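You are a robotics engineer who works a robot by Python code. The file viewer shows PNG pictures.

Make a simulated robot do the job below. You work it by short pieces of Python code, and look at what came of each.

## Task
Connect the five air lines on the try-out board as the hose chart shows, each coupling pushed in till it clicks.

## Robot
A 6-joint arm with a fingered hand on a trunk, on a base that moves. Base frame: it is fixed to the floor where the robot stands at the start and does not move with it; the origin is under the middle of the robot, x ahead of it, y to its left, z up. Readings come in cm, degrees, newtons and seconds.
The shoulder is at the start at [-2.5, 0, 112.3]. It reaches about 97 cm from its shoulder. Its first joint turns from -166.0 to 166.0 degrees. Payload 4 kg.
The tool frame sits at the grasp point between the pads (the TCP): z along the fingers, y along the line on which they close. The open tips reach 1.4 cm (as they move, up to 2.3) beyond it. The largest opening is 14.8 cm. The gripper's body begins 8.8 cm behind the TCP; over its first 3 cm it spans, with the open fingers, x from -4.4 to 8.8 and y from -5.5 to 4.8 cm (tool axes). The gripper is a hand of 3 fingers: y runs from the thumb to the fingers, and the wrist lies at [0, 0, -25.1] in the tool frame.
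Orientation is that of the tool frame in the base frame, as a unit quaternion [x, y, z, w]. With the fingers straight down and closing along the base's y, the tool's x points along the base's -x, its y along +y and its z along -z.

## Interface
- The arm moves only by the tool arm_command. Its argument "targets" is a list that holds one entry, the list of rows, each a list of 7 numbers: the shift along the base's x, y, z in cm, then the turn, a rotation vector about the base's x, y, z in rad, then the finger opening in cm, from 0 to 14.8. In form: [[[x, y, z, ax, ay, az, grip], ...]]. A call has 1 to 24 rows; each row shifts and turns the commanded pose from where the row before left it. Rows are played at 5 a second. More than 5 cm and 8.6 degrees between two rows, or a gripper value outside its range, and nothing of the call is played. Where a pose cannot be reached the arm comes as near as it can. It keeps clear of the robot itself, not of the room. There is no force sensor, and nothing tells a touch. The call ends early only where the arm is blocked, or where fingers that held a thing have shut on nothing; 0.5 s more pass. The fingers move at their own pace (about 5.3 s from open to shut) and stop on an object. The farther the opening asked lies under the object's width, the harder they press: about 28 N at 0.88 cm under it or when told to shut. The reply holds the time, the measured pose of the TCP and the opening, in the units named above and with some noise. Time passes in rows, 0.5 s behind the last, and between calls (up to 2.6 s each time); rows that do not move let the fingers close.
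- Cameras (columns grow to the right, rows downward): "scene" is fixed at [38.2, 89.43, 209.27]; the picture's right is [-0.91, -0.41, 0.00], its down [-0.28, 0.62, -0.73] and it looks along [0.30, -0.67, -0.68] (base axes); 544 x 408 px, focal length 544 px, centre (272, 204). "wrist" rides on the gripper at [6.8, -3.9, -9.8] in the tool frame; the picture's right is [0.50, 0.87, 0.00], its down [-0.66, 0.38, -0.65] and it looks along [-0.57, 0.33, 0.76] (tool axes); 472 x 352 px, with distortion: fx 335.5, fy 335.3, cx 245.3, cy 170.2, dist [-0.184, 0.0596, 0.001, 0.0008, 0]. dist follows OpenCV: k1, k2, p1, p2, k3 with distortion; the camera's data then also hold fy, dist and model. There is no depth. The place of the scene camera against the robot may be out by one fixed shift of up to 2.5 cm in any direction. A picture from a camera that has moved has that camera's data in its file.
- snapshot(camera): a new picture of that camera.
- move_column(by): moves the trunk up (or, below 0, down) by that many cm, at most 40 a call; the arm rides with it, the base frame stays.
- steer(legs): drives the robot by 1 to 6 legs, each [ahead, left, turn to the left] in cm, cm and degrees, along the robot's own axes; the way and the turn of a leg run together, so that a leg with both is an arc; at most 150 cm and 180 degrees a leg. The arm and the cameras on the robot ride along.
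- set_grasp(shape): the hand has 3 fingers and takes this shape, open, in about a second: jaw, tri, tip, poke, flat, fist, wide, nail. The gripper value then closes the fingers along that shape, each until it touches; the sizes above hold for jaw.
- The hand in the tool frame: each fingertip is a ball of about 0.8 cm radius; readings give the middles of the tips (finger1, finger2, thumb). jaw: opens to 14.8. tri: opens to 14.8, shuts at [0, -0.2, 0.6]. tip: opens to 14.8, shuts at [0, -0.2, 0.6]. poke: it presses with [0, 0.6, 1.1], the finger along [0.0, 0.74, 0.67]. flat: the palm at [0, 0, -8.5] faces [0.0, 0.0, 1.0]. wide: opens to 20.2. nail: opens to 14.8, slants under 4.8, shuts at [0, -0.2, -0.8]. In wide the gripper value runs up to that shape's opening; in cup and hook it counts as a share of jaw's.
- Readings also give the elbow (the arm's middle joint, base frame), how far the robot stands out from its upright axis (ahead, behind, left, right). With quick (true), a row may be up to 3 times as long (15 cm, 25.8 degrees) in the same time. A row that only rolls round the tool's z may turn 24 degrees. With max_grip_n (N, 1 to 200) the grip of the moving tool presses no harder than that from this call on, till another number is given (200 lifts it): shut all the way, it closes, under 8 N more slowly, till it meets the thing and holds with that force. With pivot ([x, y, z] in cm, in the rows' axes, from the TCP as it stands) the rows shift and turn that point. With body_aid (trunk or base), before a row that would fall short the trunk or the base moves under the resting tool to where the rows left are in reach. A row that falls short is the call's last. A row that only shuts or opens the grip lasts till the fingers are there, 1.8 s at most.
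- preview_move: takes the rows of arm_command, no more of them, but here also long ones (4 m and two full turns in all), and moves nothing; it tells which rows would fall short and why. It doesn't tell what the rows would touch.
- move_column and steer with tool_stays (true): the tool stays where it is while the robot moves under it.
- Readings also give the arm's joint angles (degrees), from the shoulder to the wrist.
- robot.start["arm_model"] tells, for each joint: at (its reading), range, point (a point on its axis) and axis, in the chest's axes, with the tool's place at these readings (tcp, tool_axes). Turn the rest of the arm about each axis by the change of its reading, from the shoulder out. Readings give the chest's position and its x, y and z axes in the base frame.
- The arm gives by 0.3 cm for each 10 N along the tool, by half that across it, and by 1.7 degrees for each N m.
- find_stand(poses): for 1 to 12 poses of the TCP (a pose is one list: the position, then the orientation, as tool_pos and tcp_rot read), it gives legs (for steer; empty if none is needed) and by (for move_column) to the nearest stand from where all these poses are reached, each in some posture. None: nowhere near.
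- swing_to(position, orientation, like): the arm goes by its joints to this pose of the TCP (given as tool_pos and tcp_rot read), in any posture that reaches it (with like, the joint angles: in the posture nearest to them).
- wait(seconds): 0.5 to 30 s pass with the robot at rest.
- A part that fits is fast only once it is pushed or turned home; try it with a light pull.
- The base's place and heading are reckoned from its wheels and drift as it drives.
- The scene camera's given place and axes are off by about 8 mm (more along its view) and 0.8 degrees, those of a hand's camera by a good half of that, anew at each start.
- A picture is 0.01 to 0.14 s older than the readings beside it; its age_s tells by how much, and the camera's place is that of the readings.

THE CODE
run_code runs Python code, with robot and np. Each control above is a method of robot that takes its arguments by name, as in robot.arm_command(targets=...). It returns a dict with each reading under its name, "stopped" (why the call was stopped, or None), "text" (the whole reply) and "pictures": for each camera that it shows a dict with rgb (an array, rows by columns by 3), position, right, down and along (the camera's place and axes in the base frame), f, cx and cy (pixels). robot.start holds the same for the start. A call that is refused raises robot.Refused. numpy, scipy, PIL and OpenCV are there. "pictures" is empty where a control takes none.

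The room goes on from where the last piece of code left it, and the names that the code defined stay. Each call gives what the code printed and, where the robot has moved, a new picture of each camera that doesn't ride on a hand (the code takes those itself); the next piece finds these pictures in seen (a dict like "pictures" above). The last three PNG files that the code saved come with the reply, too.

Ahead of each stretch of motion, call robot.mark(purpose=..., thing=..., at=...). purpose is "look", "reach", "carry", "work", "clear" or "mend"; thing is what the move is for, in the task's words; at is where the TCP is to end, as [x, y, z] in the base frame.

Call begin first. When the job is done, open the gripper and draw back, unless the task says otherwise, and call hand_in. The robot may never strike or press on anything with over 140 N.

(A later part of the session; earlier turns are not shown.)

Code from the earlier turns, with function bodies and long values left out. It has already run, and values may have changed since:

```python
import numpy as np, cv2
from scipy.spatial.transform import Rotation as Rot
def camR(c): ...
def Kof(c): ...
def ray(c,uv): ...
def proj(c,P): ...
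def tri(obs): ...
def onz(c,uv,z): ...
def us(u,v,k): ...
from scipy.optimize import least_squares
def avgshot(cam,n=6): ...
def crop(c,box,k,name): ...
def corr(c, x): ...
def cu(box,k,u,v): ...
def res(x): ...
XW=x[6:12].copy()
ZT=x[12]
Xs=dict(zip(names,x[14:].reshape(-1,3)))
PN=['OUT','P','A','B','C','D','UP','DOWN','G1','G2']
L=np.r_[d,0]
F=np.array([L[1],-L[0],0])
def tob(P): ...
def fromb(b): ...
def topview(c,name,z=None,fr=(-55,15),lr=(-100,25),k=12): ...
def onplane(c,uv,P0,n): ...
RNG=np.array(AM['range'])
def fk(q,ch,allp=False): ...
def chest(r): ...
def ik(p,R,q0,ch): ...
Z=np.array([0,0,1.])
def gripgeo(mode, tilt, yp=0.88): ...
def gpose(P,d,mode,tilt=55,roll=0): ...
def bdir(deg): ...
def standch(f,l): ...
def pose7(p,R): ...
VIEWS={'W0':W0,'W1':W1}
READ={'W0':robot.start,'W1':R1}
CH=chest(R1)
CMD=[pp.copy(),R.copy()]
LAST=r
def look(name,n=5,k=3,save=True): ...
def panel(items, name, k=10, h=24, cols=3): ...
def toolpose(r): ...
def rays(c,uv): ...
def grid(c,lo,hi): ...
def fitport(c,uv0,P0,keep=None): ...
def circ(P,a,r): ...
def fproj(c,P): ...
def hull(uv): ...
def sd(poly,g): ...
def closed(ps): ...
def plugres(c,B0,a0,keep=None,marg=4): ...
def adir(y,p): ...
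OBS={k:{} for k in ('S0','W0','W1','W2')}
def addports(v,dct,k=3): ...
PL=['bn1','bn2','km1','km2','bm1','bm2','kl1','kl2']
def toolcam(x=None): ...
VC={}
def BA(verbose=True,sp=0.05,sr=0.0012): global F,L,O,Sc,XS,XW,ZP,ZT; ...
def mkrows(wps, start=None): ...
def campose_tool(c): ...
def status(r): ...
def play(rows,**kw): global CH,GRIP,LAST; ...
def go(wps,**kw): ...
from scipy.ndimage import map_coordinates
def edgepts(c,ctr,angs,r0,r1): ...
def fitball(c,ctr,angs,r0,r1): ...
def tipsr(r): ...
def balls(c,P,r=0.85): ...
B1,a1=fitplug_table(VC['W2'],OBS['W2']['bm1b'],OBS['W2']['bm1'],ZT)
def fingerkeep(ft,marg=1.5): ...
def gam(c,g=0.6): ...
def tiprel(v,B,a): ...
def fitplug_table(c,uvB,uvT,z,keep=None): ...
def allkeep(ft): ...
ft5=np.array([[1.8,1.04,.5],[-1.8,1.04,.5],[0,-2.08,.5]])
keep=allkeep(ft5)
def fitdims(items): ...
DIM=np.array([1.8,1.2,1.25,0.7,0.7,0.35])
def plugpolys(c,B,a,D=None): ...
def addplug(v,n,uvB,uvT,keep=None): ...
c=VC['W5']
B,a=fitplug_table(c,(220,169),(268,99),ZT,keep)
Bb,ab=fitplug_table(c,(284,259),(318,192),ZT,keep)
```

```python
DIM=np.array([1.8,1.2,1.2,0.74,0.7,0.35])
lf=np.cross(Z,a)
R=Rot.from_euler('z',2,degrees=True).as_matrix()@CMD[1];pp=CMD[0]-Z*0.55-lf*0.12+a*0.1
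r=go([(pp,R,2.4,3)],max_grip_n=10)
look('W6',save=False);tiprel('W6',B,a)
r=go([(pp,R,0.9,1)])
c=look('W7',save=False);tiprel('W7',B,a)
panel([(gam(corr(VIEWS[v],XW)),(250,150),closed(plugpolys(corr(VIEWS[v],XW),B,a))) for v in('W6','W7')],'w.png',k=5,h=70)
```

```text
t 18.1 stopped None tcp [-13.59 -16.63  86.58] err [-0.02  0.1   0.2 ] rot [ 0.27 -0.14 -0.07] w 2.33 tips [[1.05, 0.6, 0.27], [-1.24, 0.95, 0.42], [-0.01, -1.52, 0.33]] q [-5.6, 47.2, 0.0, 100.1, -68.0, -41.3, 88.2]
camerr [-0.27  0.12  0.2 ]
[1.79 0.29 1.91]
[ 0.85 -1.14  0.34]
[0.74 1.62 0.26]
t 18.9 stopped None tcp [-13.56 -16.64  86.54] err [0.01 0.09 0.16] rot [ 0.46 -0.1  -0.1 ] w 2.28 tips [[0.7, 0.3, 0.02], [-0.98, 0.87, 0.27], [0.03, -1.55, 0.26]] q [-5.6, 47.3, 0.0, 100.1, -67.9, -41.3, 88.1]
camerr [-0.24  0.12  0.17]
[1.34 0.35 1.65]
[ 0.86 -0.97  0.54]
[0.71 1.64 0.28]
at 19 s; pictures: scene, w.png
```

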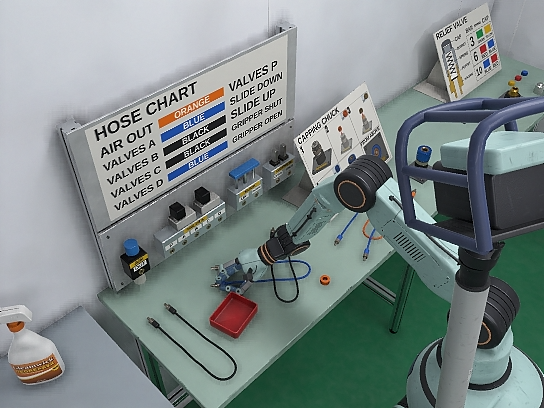

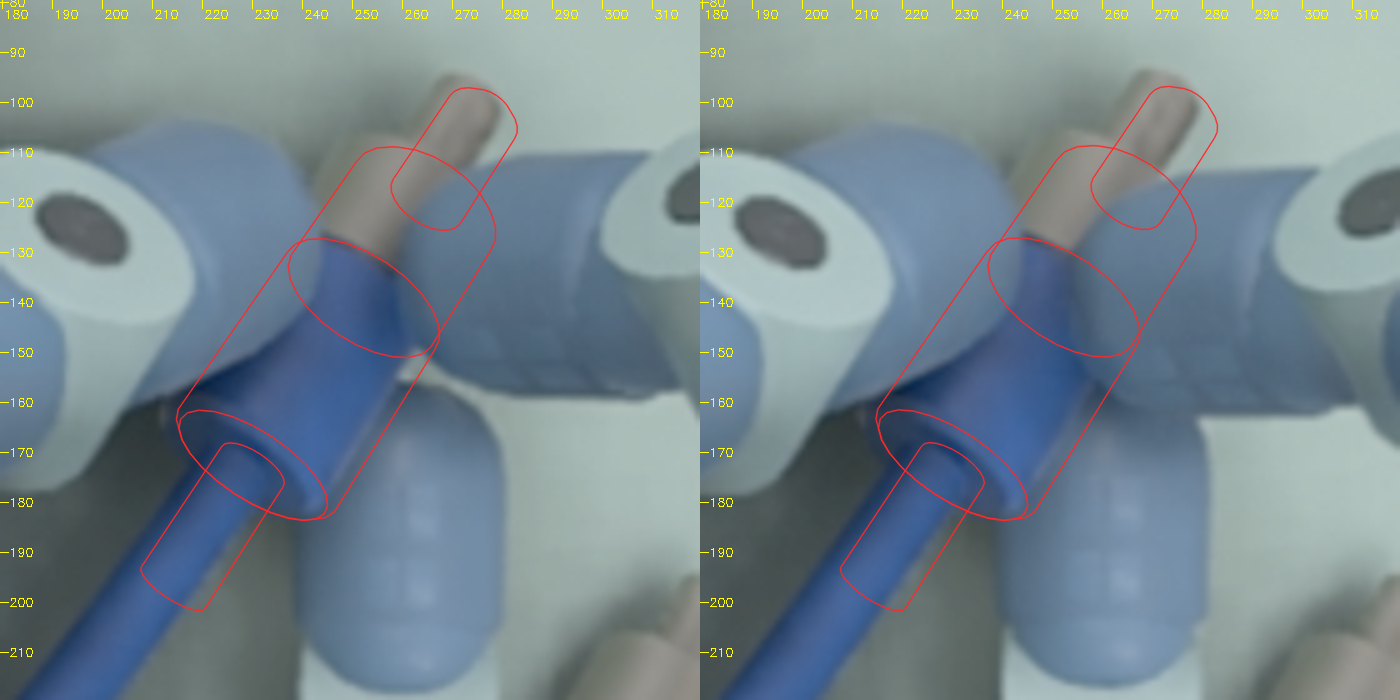

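```python
robot.mark(purpose='carry',thing='blue air line coupling to VALVES A',at=list(map(float,gpose(Xs['A']-F*4.5,F,'F')[0])))
r=go([(CMD[0]+Z*3,CMD[1],0.9,4)])
c=look('W8',save=False);tiprel('W8',B+Z*2.8,a)
panel([(gam(VIEWS[v]),(250,150)) for v in('W7','W8')],'w.png',k=5,h=70)
```

```text
t 20.2 stopped None tcp [-13.43 -16.57  89.45] err [0.14 0.16 0.07] rot [ 0.19 -0.08 -0.07] w 1.78 tips [[0.95, 0.42, 0.28], [-1.4, 0.71, 0.51], [0.03, -1.55, 0.53]] q [-5.7, 43.6, 0.0, 101.2, -70.5, -40.2, 91.6]
camerr [ 0.13  0.11 -0.07]
[1.91 0.06 1.69]
[ 0.99 -1.34  0.01]
[1.13 1.33 0.09]
at 21 s; pictures: scene, w.png
```

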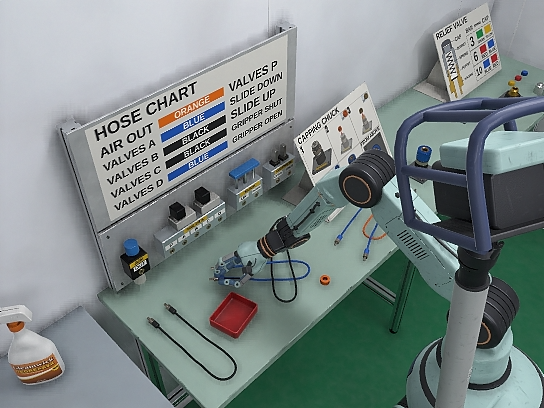

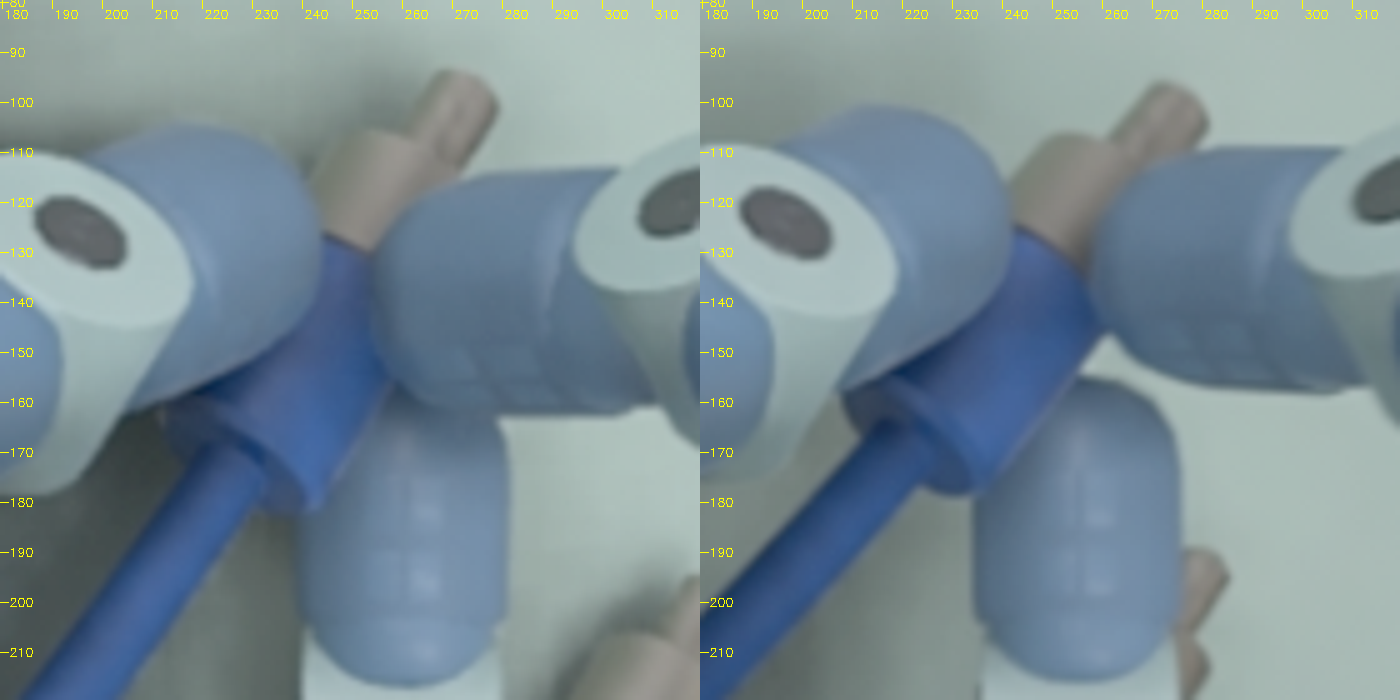

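```python
def tcam(v): c=toolcam();c['rgb']=VIEWS[v]['rgb'];return c
def fit_inhand(v,mode,uvB=None,uvT=None,init=None,ft=None,show=True):
    c=tcam(v);ft=np.array(READ[v]['fingertips'] if ft is None else ft);a0,u0,pin=gripgeo(mode,55);l0=np.cross(u0,a0)
    i,j,k=(1,2,0) if mode=='F' else (0,1,2);mid=(ft[i]+ft[j])/2;mid=mid-l0*(mid@l0)*0.3
    if init is None:
        B=onplane(c,uvB,mid,l0);T=onplane(c,uvT,mid,l0);a=(T-B)/np.linalg.norm(T-B);B=(B+T)/2-a*2.1
    else: B,a=init
    keep,_=fingerkeep(ft,1.5)
    def mk(x):
        aa=a0*np.cos(x[2])*np.cos(x[3])+l0*np.sin(x[2])*np.cos(x[3])+u0*np.sin(x[3]);return mid-u0*x[1]-aa*x[0],aa
    s=(mid-B)@a;x=np.array([s,(mid-B-a*s)@u0,np.arctan2(a@l0,a@a0),np.arcsin(a@u0)]);sc=np.array([1,1,.3,.3])
    for it in range(5):
        f=plugres(c,*mk(x),keep)
        dx=least_squares(lambda y:f(*mk(x+(y-1)*sc)),np.ones(4),loss='soft_l1',f_scale=8,diff_step=3e-3,x_scale=0.05).x-1;x=x+dx*sc
        if np.abs(dx).max()<0.005: break
    B,a=mk(x);T=B+a*4.2
    print(v,'s %.2f delta %.2f yaw %.1f pitch %.1f'%(x[0],x[1],*np.degrees(x[2:])),'tip',T,'px',fproj(c,T)[0],'dists',[round(float(np.linalg.norm(np.cross(w-B,a))),2) for w in ft])
    return B,a
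c=VC['W5'];B,a=fitplug_table(c,(220,169),(268,99),ZT,fingerkeep(ft5)[0]);print(fitdims([(c,B,a,fingerkeep(ft5)[0])])*10,np.degrees(np.arctan2(a@L,a@F)))
H7=fit_inhand('W7','F',(227,171),(273,98));H8=fit_inhand('W8','F',(223,168),(276,101))
panel([(gam(tcam(v)),(248,138),closed(plugpolys(tcam(v),*H))) for v,H in(('W7',H7),('W8',H8))],'w.png',k=7,h=52)
```

```text
[18.69 12.13 11.79  7.01  7.03  3.57] 54.8634929819049
W7 s 1.00 delta 0.28 yaw 2.3 pitch -0.5 tip [0.95 0.36 3.06] px [272.89  97.76] dists [1.52, 1.35, 1.33]
W8 s 0.90 delta 0.27 yaw -2.6 pitch 3.1 tip [0.81 0.62 3.27] px [275.8  100.58] dists [1.87, 1.35, 1.38]
at 21 s; pictures: w.png
```

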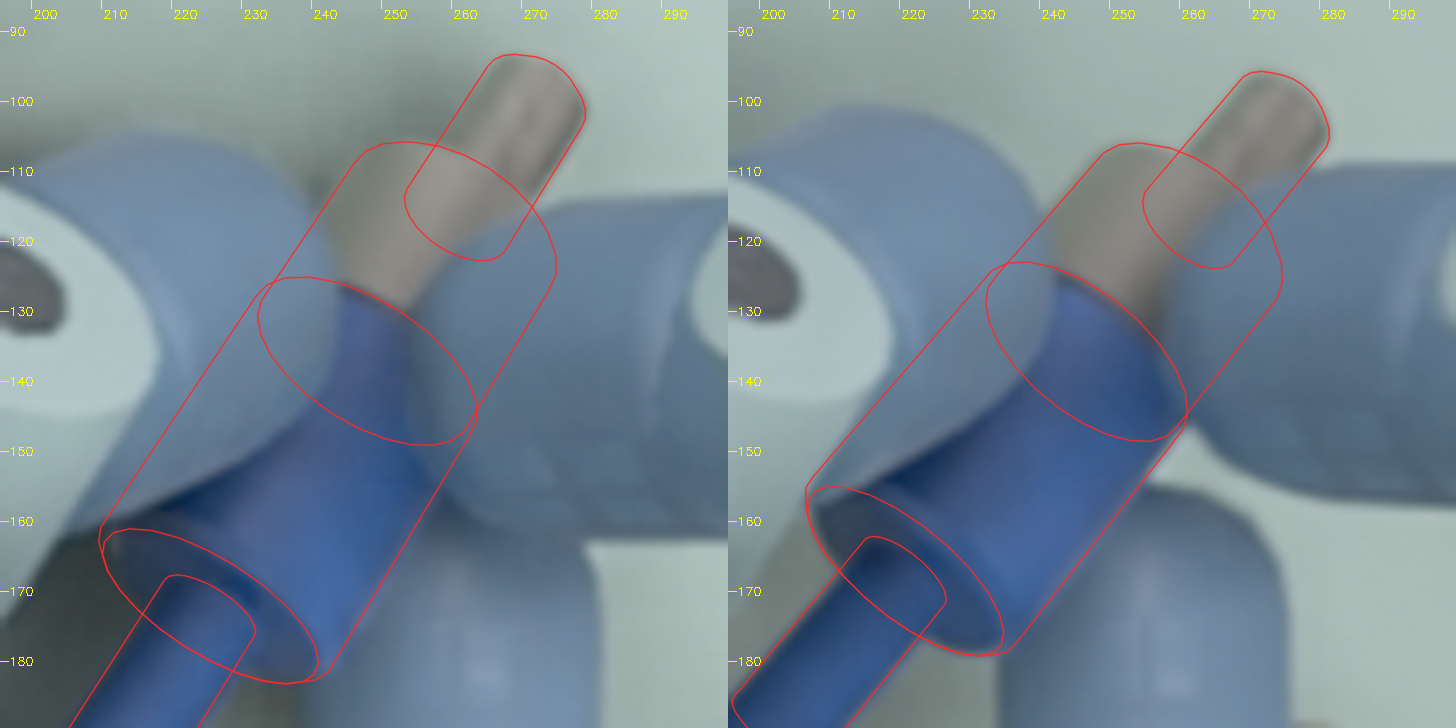

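```python
DIM=np.array([1.82,1.2,1.18,0.72,0.7,0.35])
def ppose(H,mode,Ttip,d=None,roll=0):
    B,a=H;d=F if d is None else np.array(d)/np.linalg.norm(d);u=gripgeo(mode,55)[1];u=u-a*(u@a);u/=np.linalg.norm(u)
    up=Z-d*(d@Z);up/=np.linalg.norm(up);up=Rot.from_rotvec(-d*np.radians(roll)).apply(up)
    R=np.array([d,up,np.cross(d,up)]).T@np.array([a,u,np.cross(a,u)]);return np.array(Ttip)-R@(B+4.2*a),R
def slerp(R1,R2,t): return Rot.from_rotvec(Rot.from_matrix(R2@R1.T).as_rotvec()*t).as_matrix()@R1
def bez(ctrl,R2,g,n=None,step=2.5,rstep=6.5,tr=(0,1),start=None):
    # smooth path through Bezier control points, turning evenly on the way
    from math import comb
    p0,R0=CMD if start is None else start;C=np.array([p0]+list(ctrl));m=len(C)-1;t=np.linspace(0,1,200)
    Pp=sum(comb(m,i)*(t**i*(1-t)**(m-i))[:,None]*C[i] for i in range(m+1));s=np.r_[0,np.cumsum(np.linalg.norm(np.diff(Pp,axis=0),axis=1))]
    ang=np.degrees(Rot.from_matrix(R2@R0.T).magnitude())
    n=max(n or 0,int(np.ceil(1.25*s[-1]/step)),int(np.ceil(1.25*ang/rstep/(tr[1]-tr[0]))),2);w=[]
    for k in range(1,n+1):
        u=k/n;u=0.5*u+0.5*(3*u*u-2*u**3)
        w.append((np.array([np.interp(u*s[-1],s,Pp[:,j]) for j in range(3)]),slerp(R0,R2,np.clip((u-tr[0])/(tr[1]-tr[0]),0,1)),g,1))
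    return w
def simq(wps,every=3):
    q=np.array(LAST['joint angles']);mx=0
    for i,w in enumerate(wps):
        q2,e=ik(w[0],w[1],q,CH);mx=max(mx,np.abs(q2-q).max());q=q2
        bad=(q<RNG[:,0]-.01).any() or (q>RNG[:,1]+.01).any() or e>0.05
        if bad or i%every==0 or i==len(wps)-1: print(i,tob(w[0]).round(0),q.round(0),'BAD' if bad else '')
    print('max step',round(mx,1));return q
pp,R=ppose(H8,'F',Xs['A']-F*1.6)
w=bez([CMD[0]+Z*5+F*1,pp-F*3,pp],R,0.9,step=1.8,rstep=6,tr=(0.1,1));simq(w)
r=go(w);c=look('W9')
H9=fit_inhand('W9','F',init=H8)
```

```text
0 [-13. -17.  90.] [ -5.  43.   0. 101. -72. -40.  93.] 
3 [-12. -17.  92.] [ -9.  39.   0. 104. -59. -34.  90.] 
6 [-10. -16.  94.] [-15.  37.   0. 104. -27. -23.  76.] 
9 [ -7. -15.  95.] [-20.  38.   0.  98.  25. -17.  38.] 
12 [ -5. -15.  95.] [-24.  42.   0.  90.  64. -21.   9.] 
max step 18.8
t 23.8 stopped None tcp [ -4.77 -14.87  95.23] err [0.04 0.16 0.06] rot [-0.23  0.14 -0.04] w 1.52 tips [[0.56, 0.44, 0.38], [-1.26, 0.77, 0.46], [-0.04, -1.55, 0.48]] q [-23.8, 41.8, 0.0, 89.4, 65.5, -20.5, 6.9]
W9 s 1.17 delta -0.35 yaw -7.7 pitch 11.7 tip [1.29 1.19 2.33] px [294.91 108.73] dists [0.73, 1.33, 1.34]
at 24 s; pictures: scene, w.png
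```

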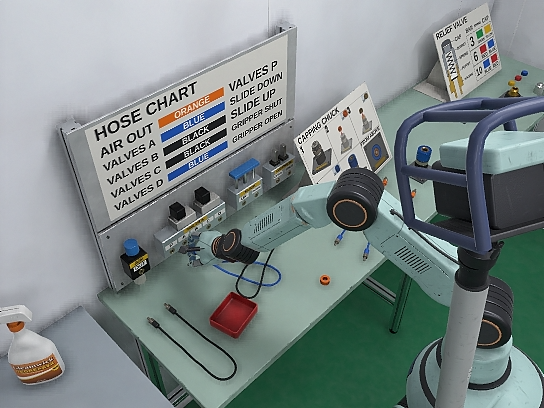

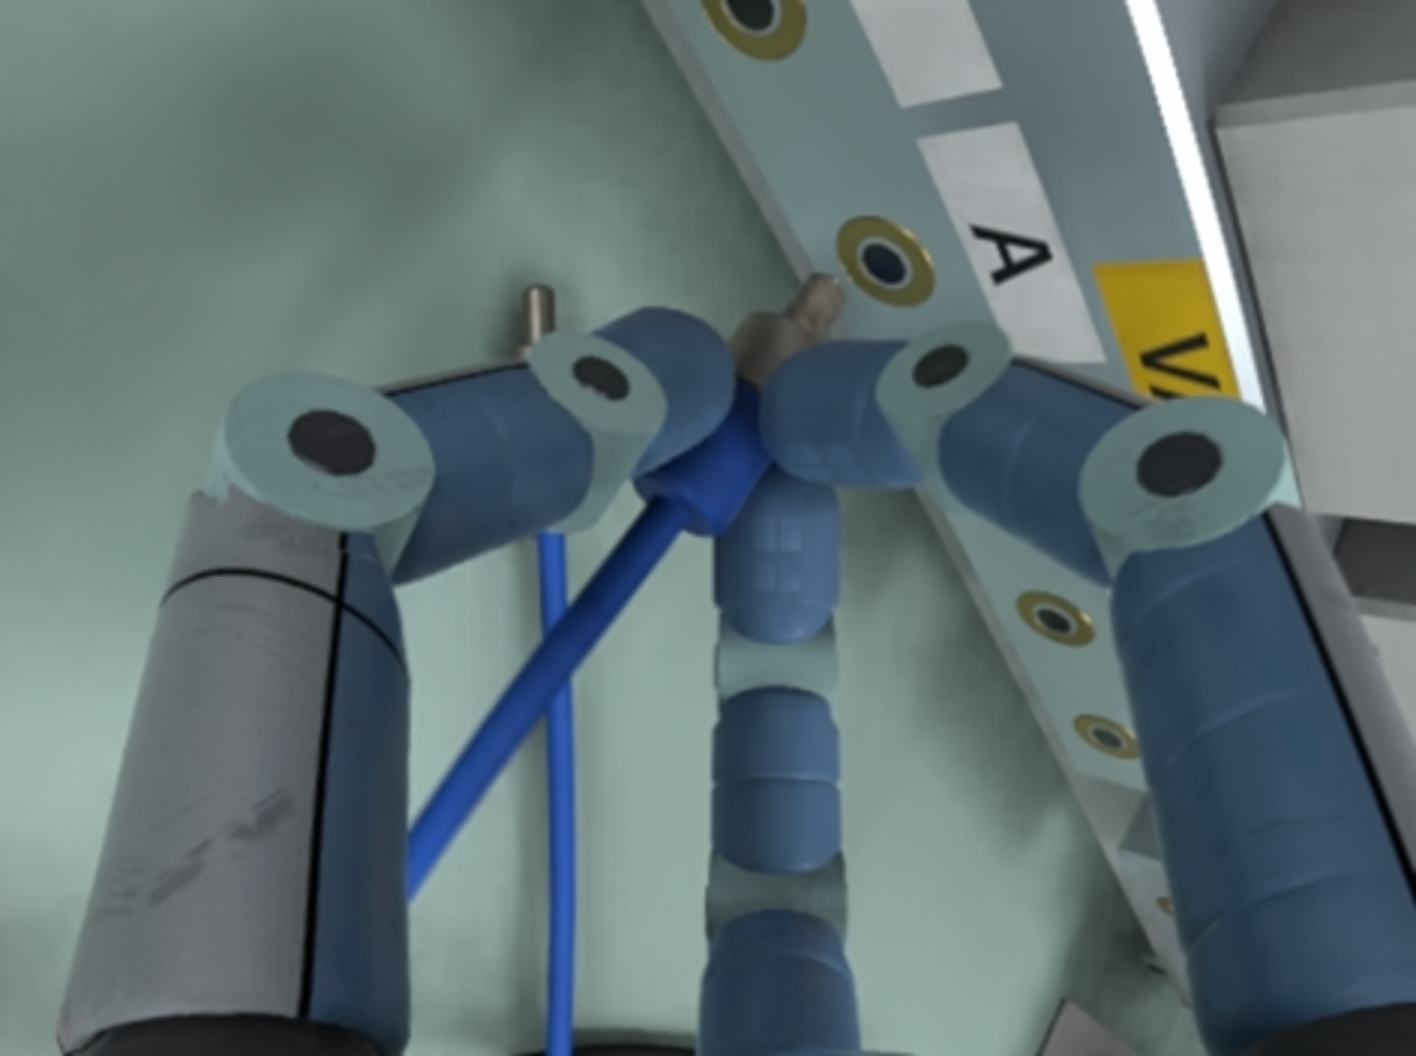

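```python
from scipy.ndimage import gaussian_filter
def plugcurves(c,B,a,D=None):
    Ls,Lc,Ln,Rs,Rc,Rn=DIM if D is None else D;T=Ls+Lc+Ln;v=c['position']-B;e2=v-a*(v@a);e2/=np.linalg.norm(e2);e1=np.cross(a,e2);cs=[]
    def line(s0,s1,r,n): return B+np.linspace(s0,s1,n)[:,None]*a+e1*r
    def arc(s,r,t0,t1,n): t=np.radians(np.linspace(t0,t1,n));return B+a*s+r*(np.cos(t)[:,None]*e1+np.sin(t)[:,None]*e2)
    for sg in(1,-1): cs+=[line(.15,Ls-.1,sg*Rs,12),line(Ls+.15,Ls+Lc-.15,sg*Rc,8),line(Ls+Lc+.6,T-.15,sg*Rn,8),line(-1.6,-.8,sg*.28,3)]
    cs+=[arc(0.02,Rs-.02,190,235,6),arc(0.02,Rs-.02,305,350,6),arc(0.02,Rs-.02,30,150,10),arc(Ls,Rs-.02,20,160,16),arc(Ls+Lc-.02,Rc-.02,10,55,6),arc(Ls+Lc-.02,Rc-.02,125,170,6),arc(T-.06,Rn-.03,25,155,12)]
    return cs
def edgefit(c,mk,x,keep=None,prior=None,rng=(4,3,2,1.5,1.5),dbg=None):
    I=255*(c['rgb']/255.)**0.7;x=np.array(x,float)
    for rg in rng:
        cs=[fproj(c,k) for k in plugcurves(c,*mk(x))];P=np.vstack(cs);t=np.vstack([np.gradient(k,axis=0) for k in cs]);n=np.c_[t[:,1],-t[:,0]];n/=np.linalg.norm(n,axis=1)[:,None]
        rr=np.arange(-rg-.6,rg+.61,.15);Q=P[:,None]+n[:,None]*rr[None,:,None]
        pr=np.stack([map_coordinates(I[...,k],[Q[...,1],Q[...,0]],order=3,mode='nearest') for k in range(3)],-1)
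        pr=np.concatenate([pr.mean(-1,keepdims=True),2*(pr-pr.mean(-1,keepdims=True))],-1)
        g=np.linalg.norm(pr[:,8:]-pr[:,:-8],axis=2)/1.2;r2=rr[4:-4];i=(g*np.exp(-.5*(r2/(1.5*rg))**2)).argmax(1)
        gm=g[np.arange(len(g)),i];w=np.clip(gm/10,0,1)*(i>0)*(i<len(r2)-1)*(gm>2.5)*(P[:,0]>2)*(P[:,1]>2)*(P[:,0]<I.shape[1]-3)*(P[:,1]<I.shape[0]-3)
        if keep is not None: w=w*keep(P)
        E=P+n*r2[i][:,None]
        def f(y):
            r=((fproj(c,np.vstack(plugcurves(c,*mk(y))))-E)*n).sum(1)*w/0.7
            return r if prior is None else np.r_[r,prior(y)]
        o=least_squares(f,x,loss='cauchy',f_scale=1.2);x=o.x
    edgefit.E=E[w>0.2];edgefit.sig=np.sqrt(np.diag(np.linalg.pinv(o.jac.T@o.jac)));edgefit.rms=np.median(np.abs(o.fun[:len(w)][w>.2]))*.7
    return x
def fit_inhand(v,mode,uvB=None,uvT=None,init=None,ft=None):
    c=tcam(v);ft=np.array(READ[v]['fingertips'] if ft is None else ft);a0,u0,pin=gripgeo(mode,55);l0=np.cross(u0,a0)
    i,j,k=(1,2,0) if mode=='F' else (0,1,2);mid=(ft[i]+ft[j])/2;mid=mid-l0*(mid@l0)*0.3
    if init is None:
        B=onplane(c,uvB,mid,l0);T=onplane(c,uvT,mid,l0);a=(T-B)/np.linalg.norm(T-B);B=(B+T)/2-a*2.1
    else: B,a=init;uvB,uvT=fproj(c,[B,B+4.2*a])
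    keep,_=fingerkeep(ft,1.5)
    def mk(x):
        aa=a0*np.cos(x[2])*np.cos(x[3])+l0*np.sin(x[2])*np.cos(x[3])+u0*np.sin(x[3]);return mid-u0*x[1]-aa*x[0],aa
    s=(mid-B)@a;x=np.array([s,(mid-B-a*s)@u0,np.arctan2(a@l0,a@a0),np.arcsin(a@u0)])
    x=least_squares(lambda y:(fproj(c,[mk(y)[0],mk(y)[0]+4.2*mk(y)[1]])-[uvB,uvT]).ravel(),x).x
    x=edgefit(c,mk,x,keep)
    B,a=mk(x);T=B+a*4.2
    print(v,'s %.2f delta %.2f yaw %.1f pitch %.1f'%(x[0],x[1],*np.degrees(x[2:])),'tip',T,'px',fproj(c,T)[0],'dists',[round(float(np.linalg.norm(np.cross(w-B,a))),2) for w in ft],'rms %.2f n %d'%(edgefit.rms,len(edgefit.E)))
    return B,a
c=VC['W5'];kp=fingerkeep(ft5)[0];B,a=fitplug_table(c,(220,169),(268,99),ZT,kp)
x=edgefit(c,lambda x:(np.r_[x[:2],ZT],adir(x[2],0),x[3:]),np.r_[B[:2],np.arctan2(a[1],a[0]),DIM],kp,lambda x:(x[3:]-DIM)/.1);print(x[3:]*10,np.degrees(x[2]-np.arctan2(F[1],F[0])),edgefit.rms)
D5=x[3:]
B,a=fitplug_table(c,(284,259),(318,192),ZT,keep)
x=edgefit(c,lambda x:(np.r_[x[:2],ZT],adir(x[2],0),x[3:]),np.r_[B[:2],np.arctan2(a[1],a[0]),DIM],keep,lambda x:(x[3:]-DIM)/.1);print(x[3:]*10,edgefit.rms)
for n in('bm1','bm2'):
    B,a=Xs[n+'b'],Xs[n]-Xs[n+'b']
    x=edgefit(VC['W2'],lambda x:(np.r_[x[:2],ZT],adir(x[2],0),x[3:]),np.r_[B[:2],np.arctan2(a[1],a[0]),DIM],None,lambda x:(x[3:]-DIM)/.1,rng=(2,1.5,1.5));print(x[3:]*10,edgefit.rms)
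H7=fit_inhand('W7','F',(227,171),(273,98));H8=fit_inhand('W8','F',(223,168),(276,101));H9=fit_inhand('W9','F',(226,168),(276,96))
panel([(gam(tcam(v)),(255,130),[fproj(tcam(v),k) for k in plugcurves(tcam(v),*H)]) for v,H in(('W8',H8),('W9',H9))],'w.png',k=6,h=60)
```

```text
[17.43 12.31 12.78  7.8   7.47  3.44] 54.08144250913039 0.14830488815084875
[18.34 11.97 12.74  7.14  7.44  3.47] 0.15160166896477156
[18.11 12.   12.28  6.94  7.13  3.39] 0.1458921122117955
[18.29 12.37 12.27  6.95  6.86  3.36] 0.1541915910261625
W7 s 1.01 delta 0.28 yaw 2.3 pitch -0.0 tip [0.97 0.36 3.04] px [273.32  97.78] dists [1.51, 1.35, 1.33] rms 0.29 n 70
W8 s 0.93 delta 0.29 yaw -2.3 pitch 4.2 tip [0.83 0.61 3.22] px [276.09 100.74] dists [1.87, 1.35, 1.38] rms 0.29 n 67
W9 s 0.89 delta 0.25 yaw 2.9 pitch 5.3 tip [1.11 0.44 3.14] px [276.29  95.04] dists [1.43, 1.34, 1.33] rms 0.44 n 72
at 24 s; pictures: w.png
```

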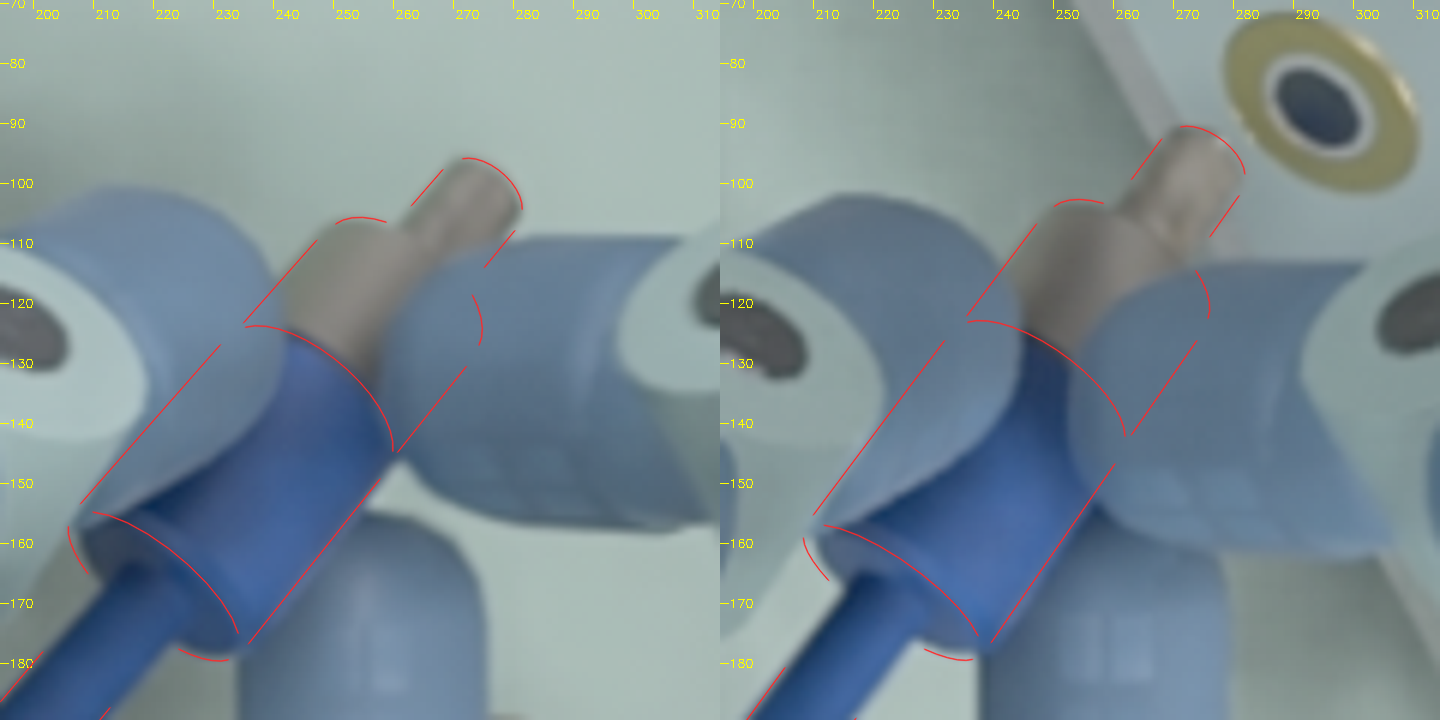

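```python
def plugcurves(c,B,a,D=None):
    Ls,Lc,Ln,Rs,Rc,Rn=DIM if D is None else D;T=Ls+Lc+Ln;v=c['position']-B;e2=v-a*(v@a);e2/=np.linalg.norm(e2);e1=np.cross(a,e2);cs=[]
    def line(s0,s1,r,n): return B+np.linspace(s0,s1,n)[:,None]*a+e1*r
    def arc(s,r,t0,t1,n): t=np.radians(np.linspace(t0,t1,n));return B+a*s+r*(np.cos(t)[:,None]*e1+np.sin(t)[:,None]*e2)
    for sg in(1,-1): cs+=[line(.2,Ls-.1,sg*Rs,12),line(Ls+.15,Ls+Lc-.15,sg*Rc,8),line(Ls+Lc+.6,T-.15,sg*Rn,8)]
    cs+=[arc(0.02,Rs-.08,200,240,7),arc(0.02,Rs-.08,300,340,7),arc(Ls,Rs-.02,20,160,24),arc(Ls+Lc-.02,Rc-.02,10,55,8),arc(Ls+Lc-.02,Rc-.02,125,170,8),arc(T-.04,Rn-.03,25,155,12)]
    return cs
DIM=np.array([1.8,1.2,1.2,0.72,0.71,0.345])
c=VC['W5'];B,a=fitplug_table(c,(220,169),(268,99),ZT,kp)
x=edgefit(c,lambda x:(np.r_[x[:2],ZT],adir(x[2],0),np.r_[x[3:],DIM[3:]]),np.r_[B[:2],np.arctan2(a[1],a[0]),DIM[:3]],kp);print(x[3:]*10,np.degrees(x[2]-np.arctan2(F[1],F[0])),edgefit.rms)
x=edgefit(c,lambda x:(np.r_[x[:2],ZT]-adir(x[2],x[3]),adir(x[2],x[3])),np.r_[(B+a)[:2],np.arctan2(a[1],a[0]),0],kp);print(np.degrees(x[2]-np.arctan2(F[1],F[0])),np.degrees(x[3]),edgefit.rms)
H7=fit_inhand('W7','F',(227,171),(273,98));H8=fit_inhand('W8','F',(223,168),(276,101));H9=fit_inhand('W9','F',(226,168),(276,96))
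def seeports(v,ns,keep=None):
    c=corr(VIEWS[v],XW)
    for n in ns:
        u0=fproj(c,Xs[n])[0];uv=fitport(c,u0,Xs[n],keep);OBS.setdefault(v,{})[n]=uv;print(v,n,uv,uv-u0)
seeports('W9',['A','P','C','D']);BA()
def inworld(v,H):
    tp,tR=campose_tool(VIEWS[v]);return tp+tR@H[0],tR@H[1]
def portat(v,n):
    c=corr(VIEWS[v],XW);return onplane(c,OBS[v][n],Xs[n],F) if n in OBS.get(v,{}) else Xs[n]
def rel(v,H,n):
    B,a=inworld(v,H);e=B+4.2*a-portat(v,n);print('tip-port (f,l,z)',np.array([F,L,Z])@e,'yaw,pitch',np.degrees([np.arctan2(a@L,a@F),np.arcsin(a[2])]));return e,a
rel('W9',H9,'A')
```

```text
[18.68 12.26 12.08] 55.00233450300771 0.28170272392233603
56.06826504632492 1.2756193780058067 0.27929169950373917
W7 s 1.00 delta 0.26 yaw 1.9 pitch -1.0 tip [0.93 0.37 3.06] px [272.99  98.14] dists [1.51, 1.35, 1.33] rms 0.16 n 64
W8 s 0.93 delta 0.27 yaw -2.7 pitch 3.3 tip [0.79 0.62 3.24] px [275.74 101.1 ] dists [1.87, 1.35, 1.38] rms 0.15 n 59
W9 s 0.89 delta 0.20 yaw 2.4 pitch 3.5 tip [1.06 0.44 3.18] px [275.73  95.44] dists [1.41, 1.33, 1.32] rms 0.16 n 66
W9 A [294.27  87.34] [0.85 4.15]
W9 P [250.08   1.09] [1.37 5.01]
W9 C [351.01 206.  ] [0.63 3.08]
W9 D [368.77 245.28] [0.64 2.65]
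cost 13.5 n 115 XW [-0.41  0.32 -0.26] [0.05 0.05 0.09] [ 0.15 -0.12  0.11] [0.08 0.09 0.17] ZT,ZP [85.63 94.07] [0.11 0.08] yaw -21.6 O [108.34  17.32   0.  ] odo [-0.12 -0.2 ] -0.06
{'OUT': [0.01, -0.0, 94.08], 'P': [-0.01, -10.52, 94.08], 'A': [-0.0, -15.0, 94.07], 'B': [-0.0, -19.49, 94.07], 'C': [0.0, -23.99, 94.07], 'D': [0.0, -28.48, 94.08], 'UP': [0.0, -38.29, 94.07], 'DOWN': [-0.0, -43.65, 94.07], 'G1': [0.0, -53.33, 94.07], 'G2': [-0.65, -57.5, 94.73]}
W1 [ 0.01 -0.01  0.02] [ 0.03  0.01 -0.03] maxres 0.34
W2 [ 0.   -0.01 -0.01] [0.   0.   0.02] maxres 0.34
W3 [-0.02  0.03 -0.  ] [-0.02 -0.01  0.01] maxres 0.1
W5 [-0.02  0.04 -0.01] [-0.02 -0.01  0.  ] maxres 0.37
W4 [ 0.04 -0.    0.01] [-0.    0.02  0.01] maxres 0.45
W9 [-0.02 -0.05 -0.01] [ 0.03 -0.02  0.  ] maxres 0.07
tip-port (f,l,z) [-1.41  0.57  0.09] yaw,pitch [4.99 0.37]
at 24 s; pictures: none, as the robot has not moved
```

```python
def aim(v,H,n,gap,turn=1.0,off=(0,0)):
    e,a=rel(v,H,n);B,_=inworld(v,H);T=B+4.2*a;tp,tR=campose_tool(VIEWS[v])
    ax=np.cross(a,F);dR=Rot.from_rotvec(ax/np.linalg.norm(ax)*np.arcsin(np.linalg.norm(ax))*turn).as_matrix()
    T2=T-e-F*gap+L*off[0]+Z*off[1];return CMD[0]+(T2+dR@(tp-T))-tp,dR@CMD[1]
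def showport(v,H,n,name='w.png',others=()):
    it=[]
    for v_,H_ in list(others)+[(v,H)]:
        c=corr(VIEWS[v_],XW);P=portat(v_,n);t=tcam(v_)
        it.append((gam(c,.8),fproj(t,H_[0]+2.6*H_[1])[0],[fproj(t,k) for k in plugcurves(t,*H_)]+closed([fproj(c,circ(P,F,.85))])+[fproj(t,H_[0]+4.2*H_[1])]))
    panel(it,name,k=6,h=58)
H9=fit_inhand('W9','F',init=H9)
pp,R=aim('W9',H9,'A',0.35,turn=0.8)
r=go([(pp,R,0.9,4)]);look('W10',save=False);H10=fit_inhand('W10','F',init=H9);rel('W10',H10,'A');showport('W10',H10,'A')
```

```text
W9 s 0.91 delta 0.18 yaw 3.0 pitch 4.2 tip [1.1  0.43 3.12] px [275.77  95.32] dists [1.38, 1.33, 1.32] rms 0.16 n 65
tip-port (f,l,z) [-1.43  0.6   0.15] yaw,pitch [5.53 1.04]
t 26.3 stopped None tcp [ -3.55 -15.2   94.98] err [ 0.    0.11 -0.09] rot [0.16 0.19 0.08] w 1.59 tips [[0.71, 0.41, 0.34], [-1.26, 0.77, 0.46], [-0.05, -1.43, 0.56]] q [-24.2, 43.6, 0.0, 85.4, 77.7, -22.4, -1.9]
W10 s 0.95 delta 0.19 yaw 4.3 pitch 7.1 tip [1.22 0.46 3.02] px [277.99  94.76] dists [1.45, 1.29, 1.24] rms 0.16 n 62
tip-port (f,l,z) [-0.46 -0.13  0.1 ] yaw,pitch [2.32 3.15]
at 27 s; pictures: scene, w.png
```

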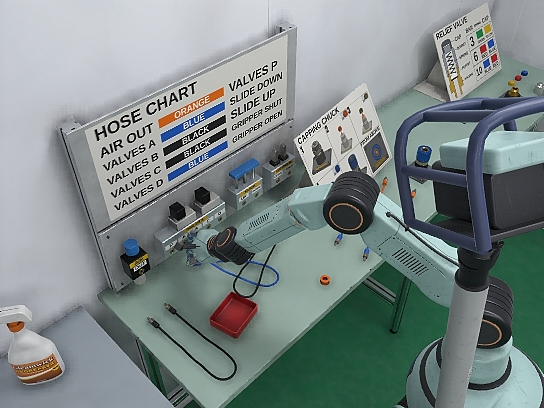

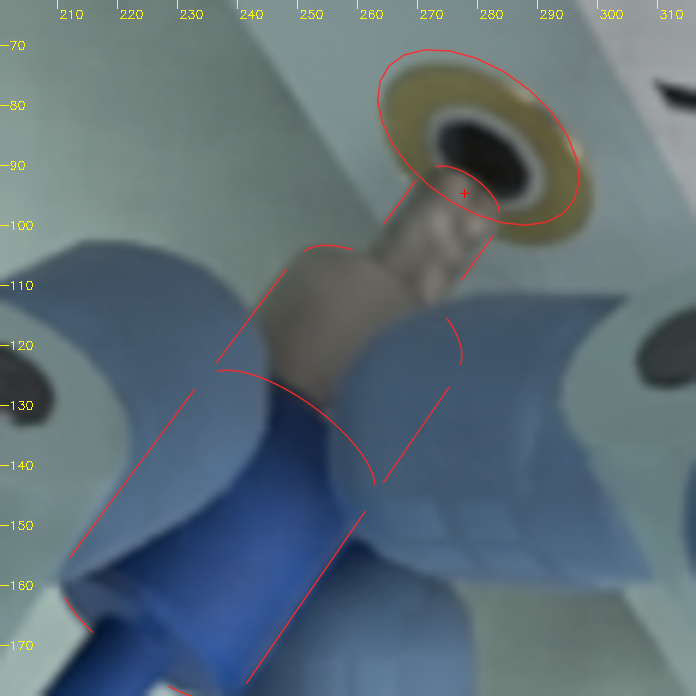

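```python
def fullfingers(ft):
    tc=toolcam();polys=[]
    for T,an in zip(np.array(ft),np.radians([30,150,-90])):
        e=np.array([np.cos(an),np.sin(an),0]);r=T@e;K=T+e*np.interp(r,[1,2.6,8.2],[1.2,.9,-.5])-Z*1.65;M=e*np.interp(r,[.8,2.6,8.2],[4.3,5.4,6.5])-Z*3.8;Bs=e*3.7-Z*8.6
        polys+=[hull(np.vstack(balls(tc,[T],.92)+balls(tc,[K],1.15))),hull(np.vstack(balls(tc,[K],1.1)+balls(tc,[M],1.3)))]
        polys.append(hull(np.vstack(balls(tc,[M,M+(Bs-M)*.6],1.15))))
    return polys
def occl(v,H=None):
    ps=fullfingers(READ[v]['fingertips'])+(plugpolys(toolcam(),*H) if H is not None else [])
    return lambda g: np.min([sd(p,np.atleast_2d(g)) for p in ps],0)>1.5
USED=set()
def autoports(v,H=None,target=None,skip=()):
    c=corr(VIEWS[v],XW);kp=occl(v,H);out={}
    for n in PN:
        if n in USED or n in skip or (n in('G1','G2') and n!=target): continue
        X=(Xs[n]-c['position'])@camR(c)
        if X[2]<3 or np.hypot(*X[:2])/X[2]>1.0 or (Xs[n]-c['position'])@F/np.linalg.norm(X)<0.33: continue
        ring=fproj(c,circ(Xs[n],F,.75));ok=kp(ring)&(ring[:,0]>1)&(ring[:,0]<470)&(ring[:,1]>1)&(ring[:,1]<350)
        if ok.mean()<(0.3 if n==target else 0.6): continue
        u0=fproj(c,Xs[n])[0];uv=fitport(c,u0,Xs[n],kp)
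        if np.linalg.norm(uv-u0)<9: OBS.setdefault(v,{})[n]=uv
        out[n]=(uv-u0).round(1).tolist()
    print(v,'ports',out)
autoports('W10',H10,'A');rel('W10',H10,'A')
robot.mark(purpose='work',thing='blue coupling into VALVES A',at=list(map(float,CMD[0]+F*1.8)))
r=go([(CMD[0]+F*1.0+L*0.03,CMD[1],0.9,4)]);look('W11',save=False);H11=fit_inhand('W11','F',init=H10);autoports('W11',H11,'A');rel('W11',H11,'A');showport('W11',H11,'A')
```

```text
W10 ports {'A': [1.4, 3.1]}
tip-port (f,l,z) [-0.46  0.05  0.13] yaw,pitch [2.32 3.15]
t 27.8 stopped None tcp [ -2.65 -15.23  95.23] err [-0.09  0.05  0.16] rot [ 0.29 -0.05  0.02] w 1.65 tips [[0.71, 0.41, 0.34], [-1.21, 0.81, 0.37], [-0.02, -1.35, 0.39]] q [-23.9, 44.6, 0.0, 83.0, 80.7, -21.9, -5.4]
W11 s 0.93 delta 0.37 yaw 3.5 pitch 4.0 tip [1.01 0.42 3.12] px [274.36  96.75] dists [1.55, 1.31, 1.25] rms 0.26 n 57
W11 ports {'P': [1.2, 1.6], 'A': [2.0, 1.0], 'C': [1.1, 1.2], 'D': [0.8, 0.9]}
tip-port (f,l,z) [ 0.44 -0.03 -0.08] yaw,pitch [1.66 0.07]
at 28 s; pictures: scene, w.png
```

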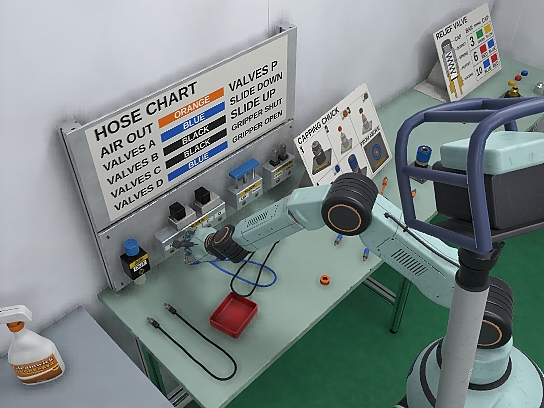

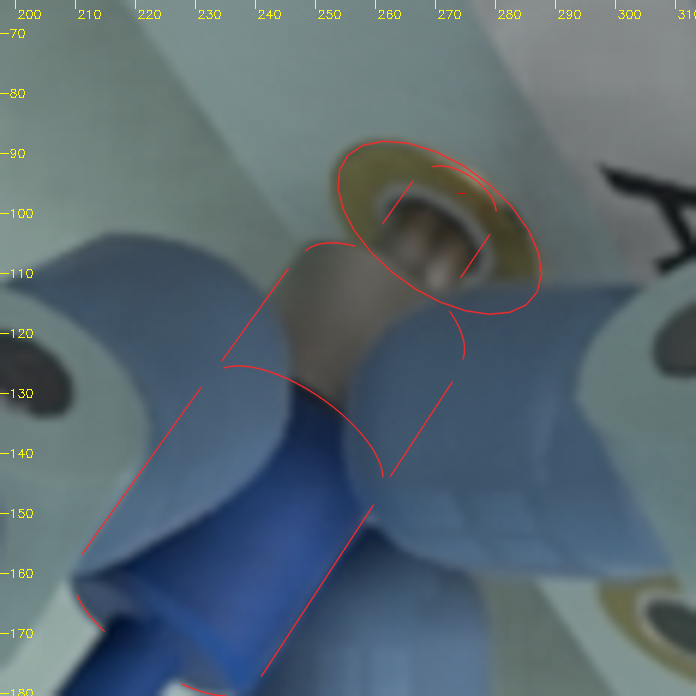

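```python
r=go([(CMD[0]+F*1.1,CMD[1],0.9,4)]);look('W12',save=False);H12=fit_inhand('W12','F',init=H11);autoports('W12',H12,'A');rel('W12',H12,'A');showport('W12',H12,'A',others=[('W11',H11)])
print(np.array([F,L,Z])@(campose_tool(VIEWS['W12'])[0]-CMD[0]))
```

```text
t 29.2 stopped None tcp [ -1.91 -15.03  95.35] err [-0.46  0.26  0.28] rot [0.34 0.28 0.17] w 1.75 tips [[0.52, 0.33, 0.21], [-1.15, 0.69, 0.4], [-0.02, -1.35, 0.39]] q [-23.6, 45.5, 0.0, 80.8, 84.4, -21.3, -9.5]
W12 s 0.93 delta 0.44 yaw 2.6 pitch 1.2 tip [0.85 0.32 3.28] px [270.36  96.95] dists [1.59, 1.25, 1.24] rms 0.27 n 34
W12 ports {'P': [0.2, 2.8], 'C': [-0.4, 1.5]}
tip-port (f,l,z) [ 1.19 -0.08 -0.23] yaw,pitch [ 0.81 -2.87]
[-0.47  0.16  0.15]
at 30 s; pictures: scene, w.png
```

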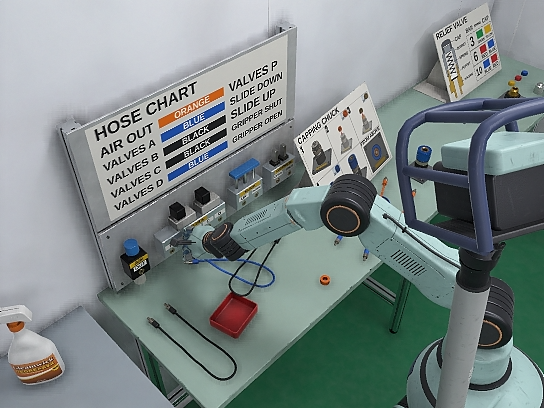

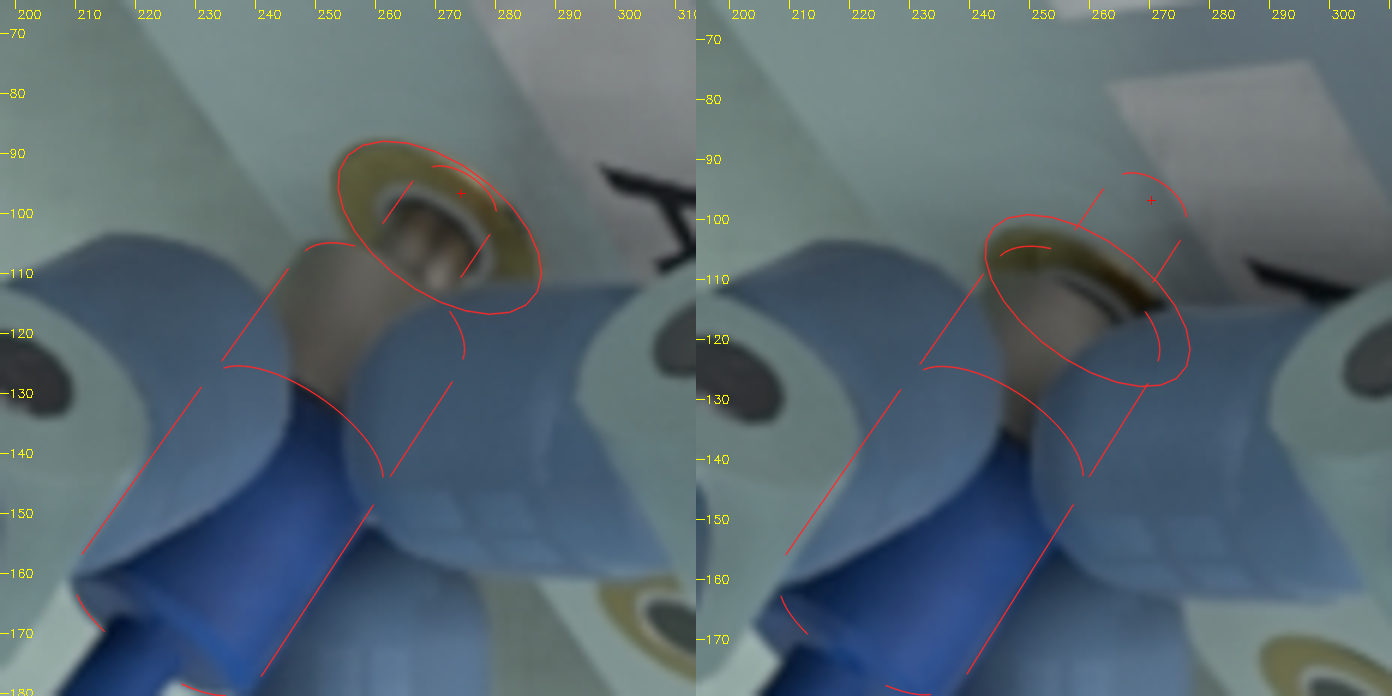

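```python
H12=fit_inhand('W12','F',(222,173),(271,101));autoports('W12',H12,'A');rel('W12',H12,'A');showport('W12',H12,'A')
crop(gam(VIEWS['W12']),(0,0,472,352),3,'a.png')
```

```text
W12 s 1.24 delta 0.42 yaw 7.6 pitch 9.1 tip [1.08 0.18 2.74] px [271.32  97.39] dists [1.48, 1.25, 1.22] rms 0.16 n 47
W12 ports {'P': [0.2, 2.8], 'C': [-0.4, 1.5]}
tip-port (f,l,z) [0.86 0.17 0.22] yaw,pitch [5.62 5.09]
at 30 s; pictures: w.png, a.png
```

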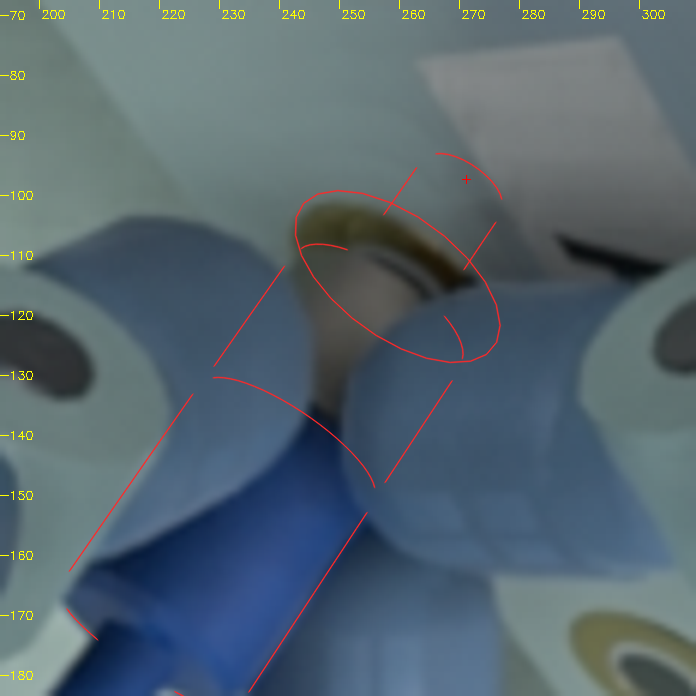

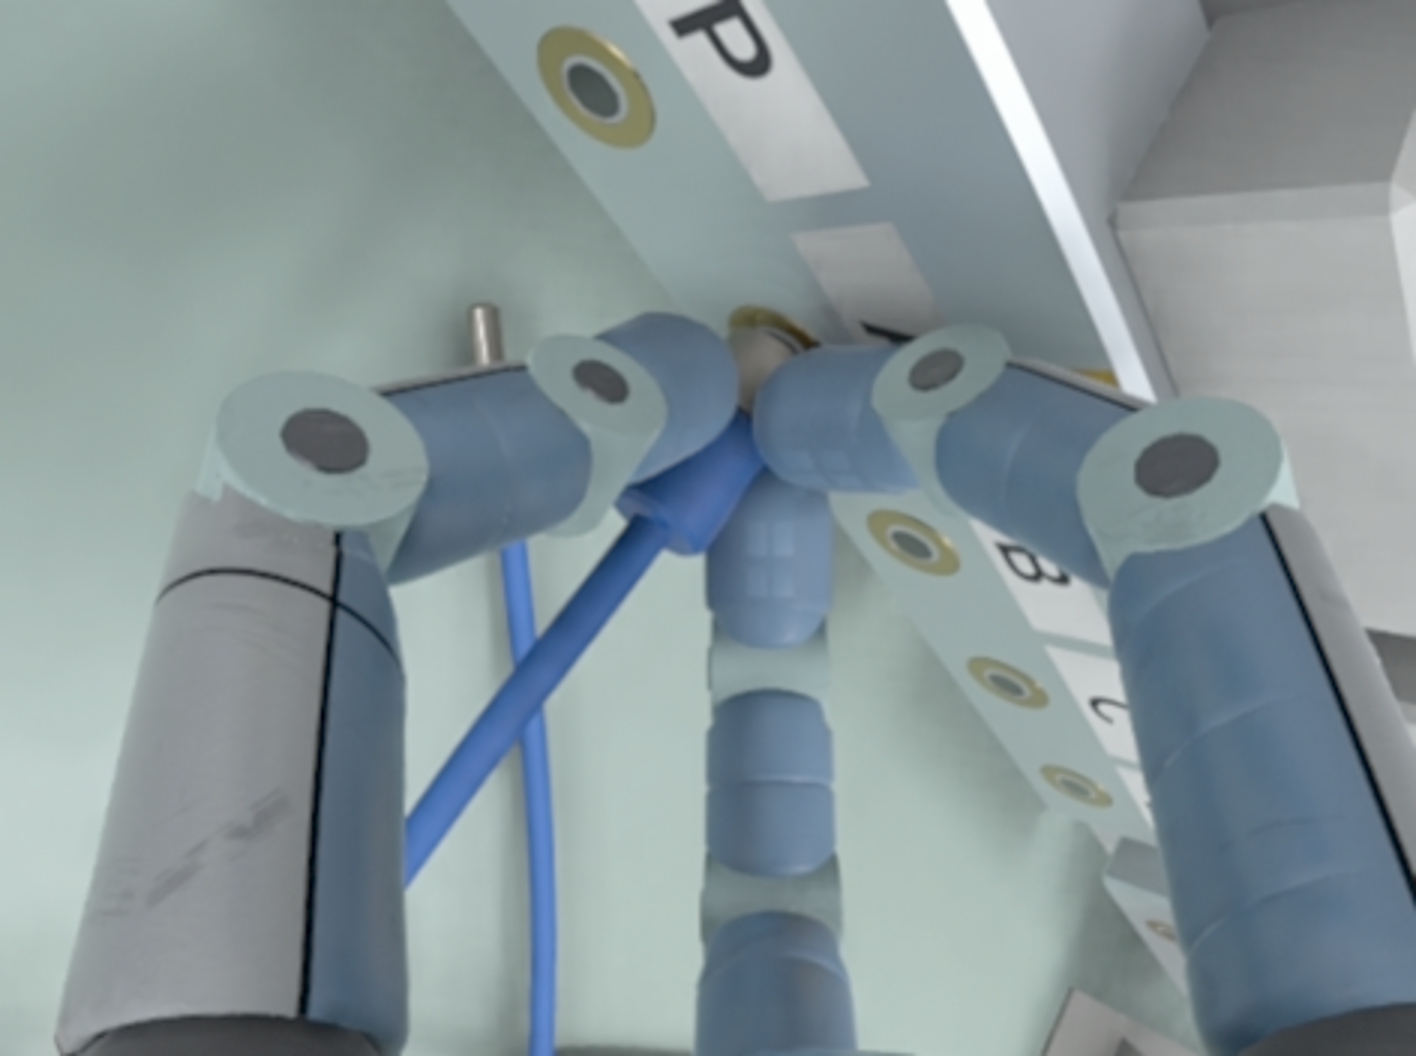

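```python
def camerr(v): print('camerr',np.array([F,L,Z])@(campose_tool(VIEWS[v])[0]-CMD[0]))
r=go([(CMD[0]-Z*0.25,CMD[1],0.9,2),(CMD[0]+F*0.5-Z*0.35,CMD[1],0.9,3)],max_grip_n=18);look('W13',save=False);camerr('W13')
panel([(gam(VIEWS[v],.7),(250,135)) for v in('W12','W13')],'w.png',k=6,h=58)
```

```text
t 33.6 stopped None tcp [ -1.5  -15.17  95.32] err [-0.55  0.12  0.6 ] rot [ 0.13 -0.47 -0.16] w 1.67 tips [[0.18, 0.17, -0.01], [-1.04, 0.9, 0.41], [-0.01, -1.24, 0.35]] q [-23.4, 46.1, 0.0, 79.7, 83.9, -21.4, -9.1]
camerr [-0.53  0.42  0.55]
at 34 s; pictures: scene, w.png
```

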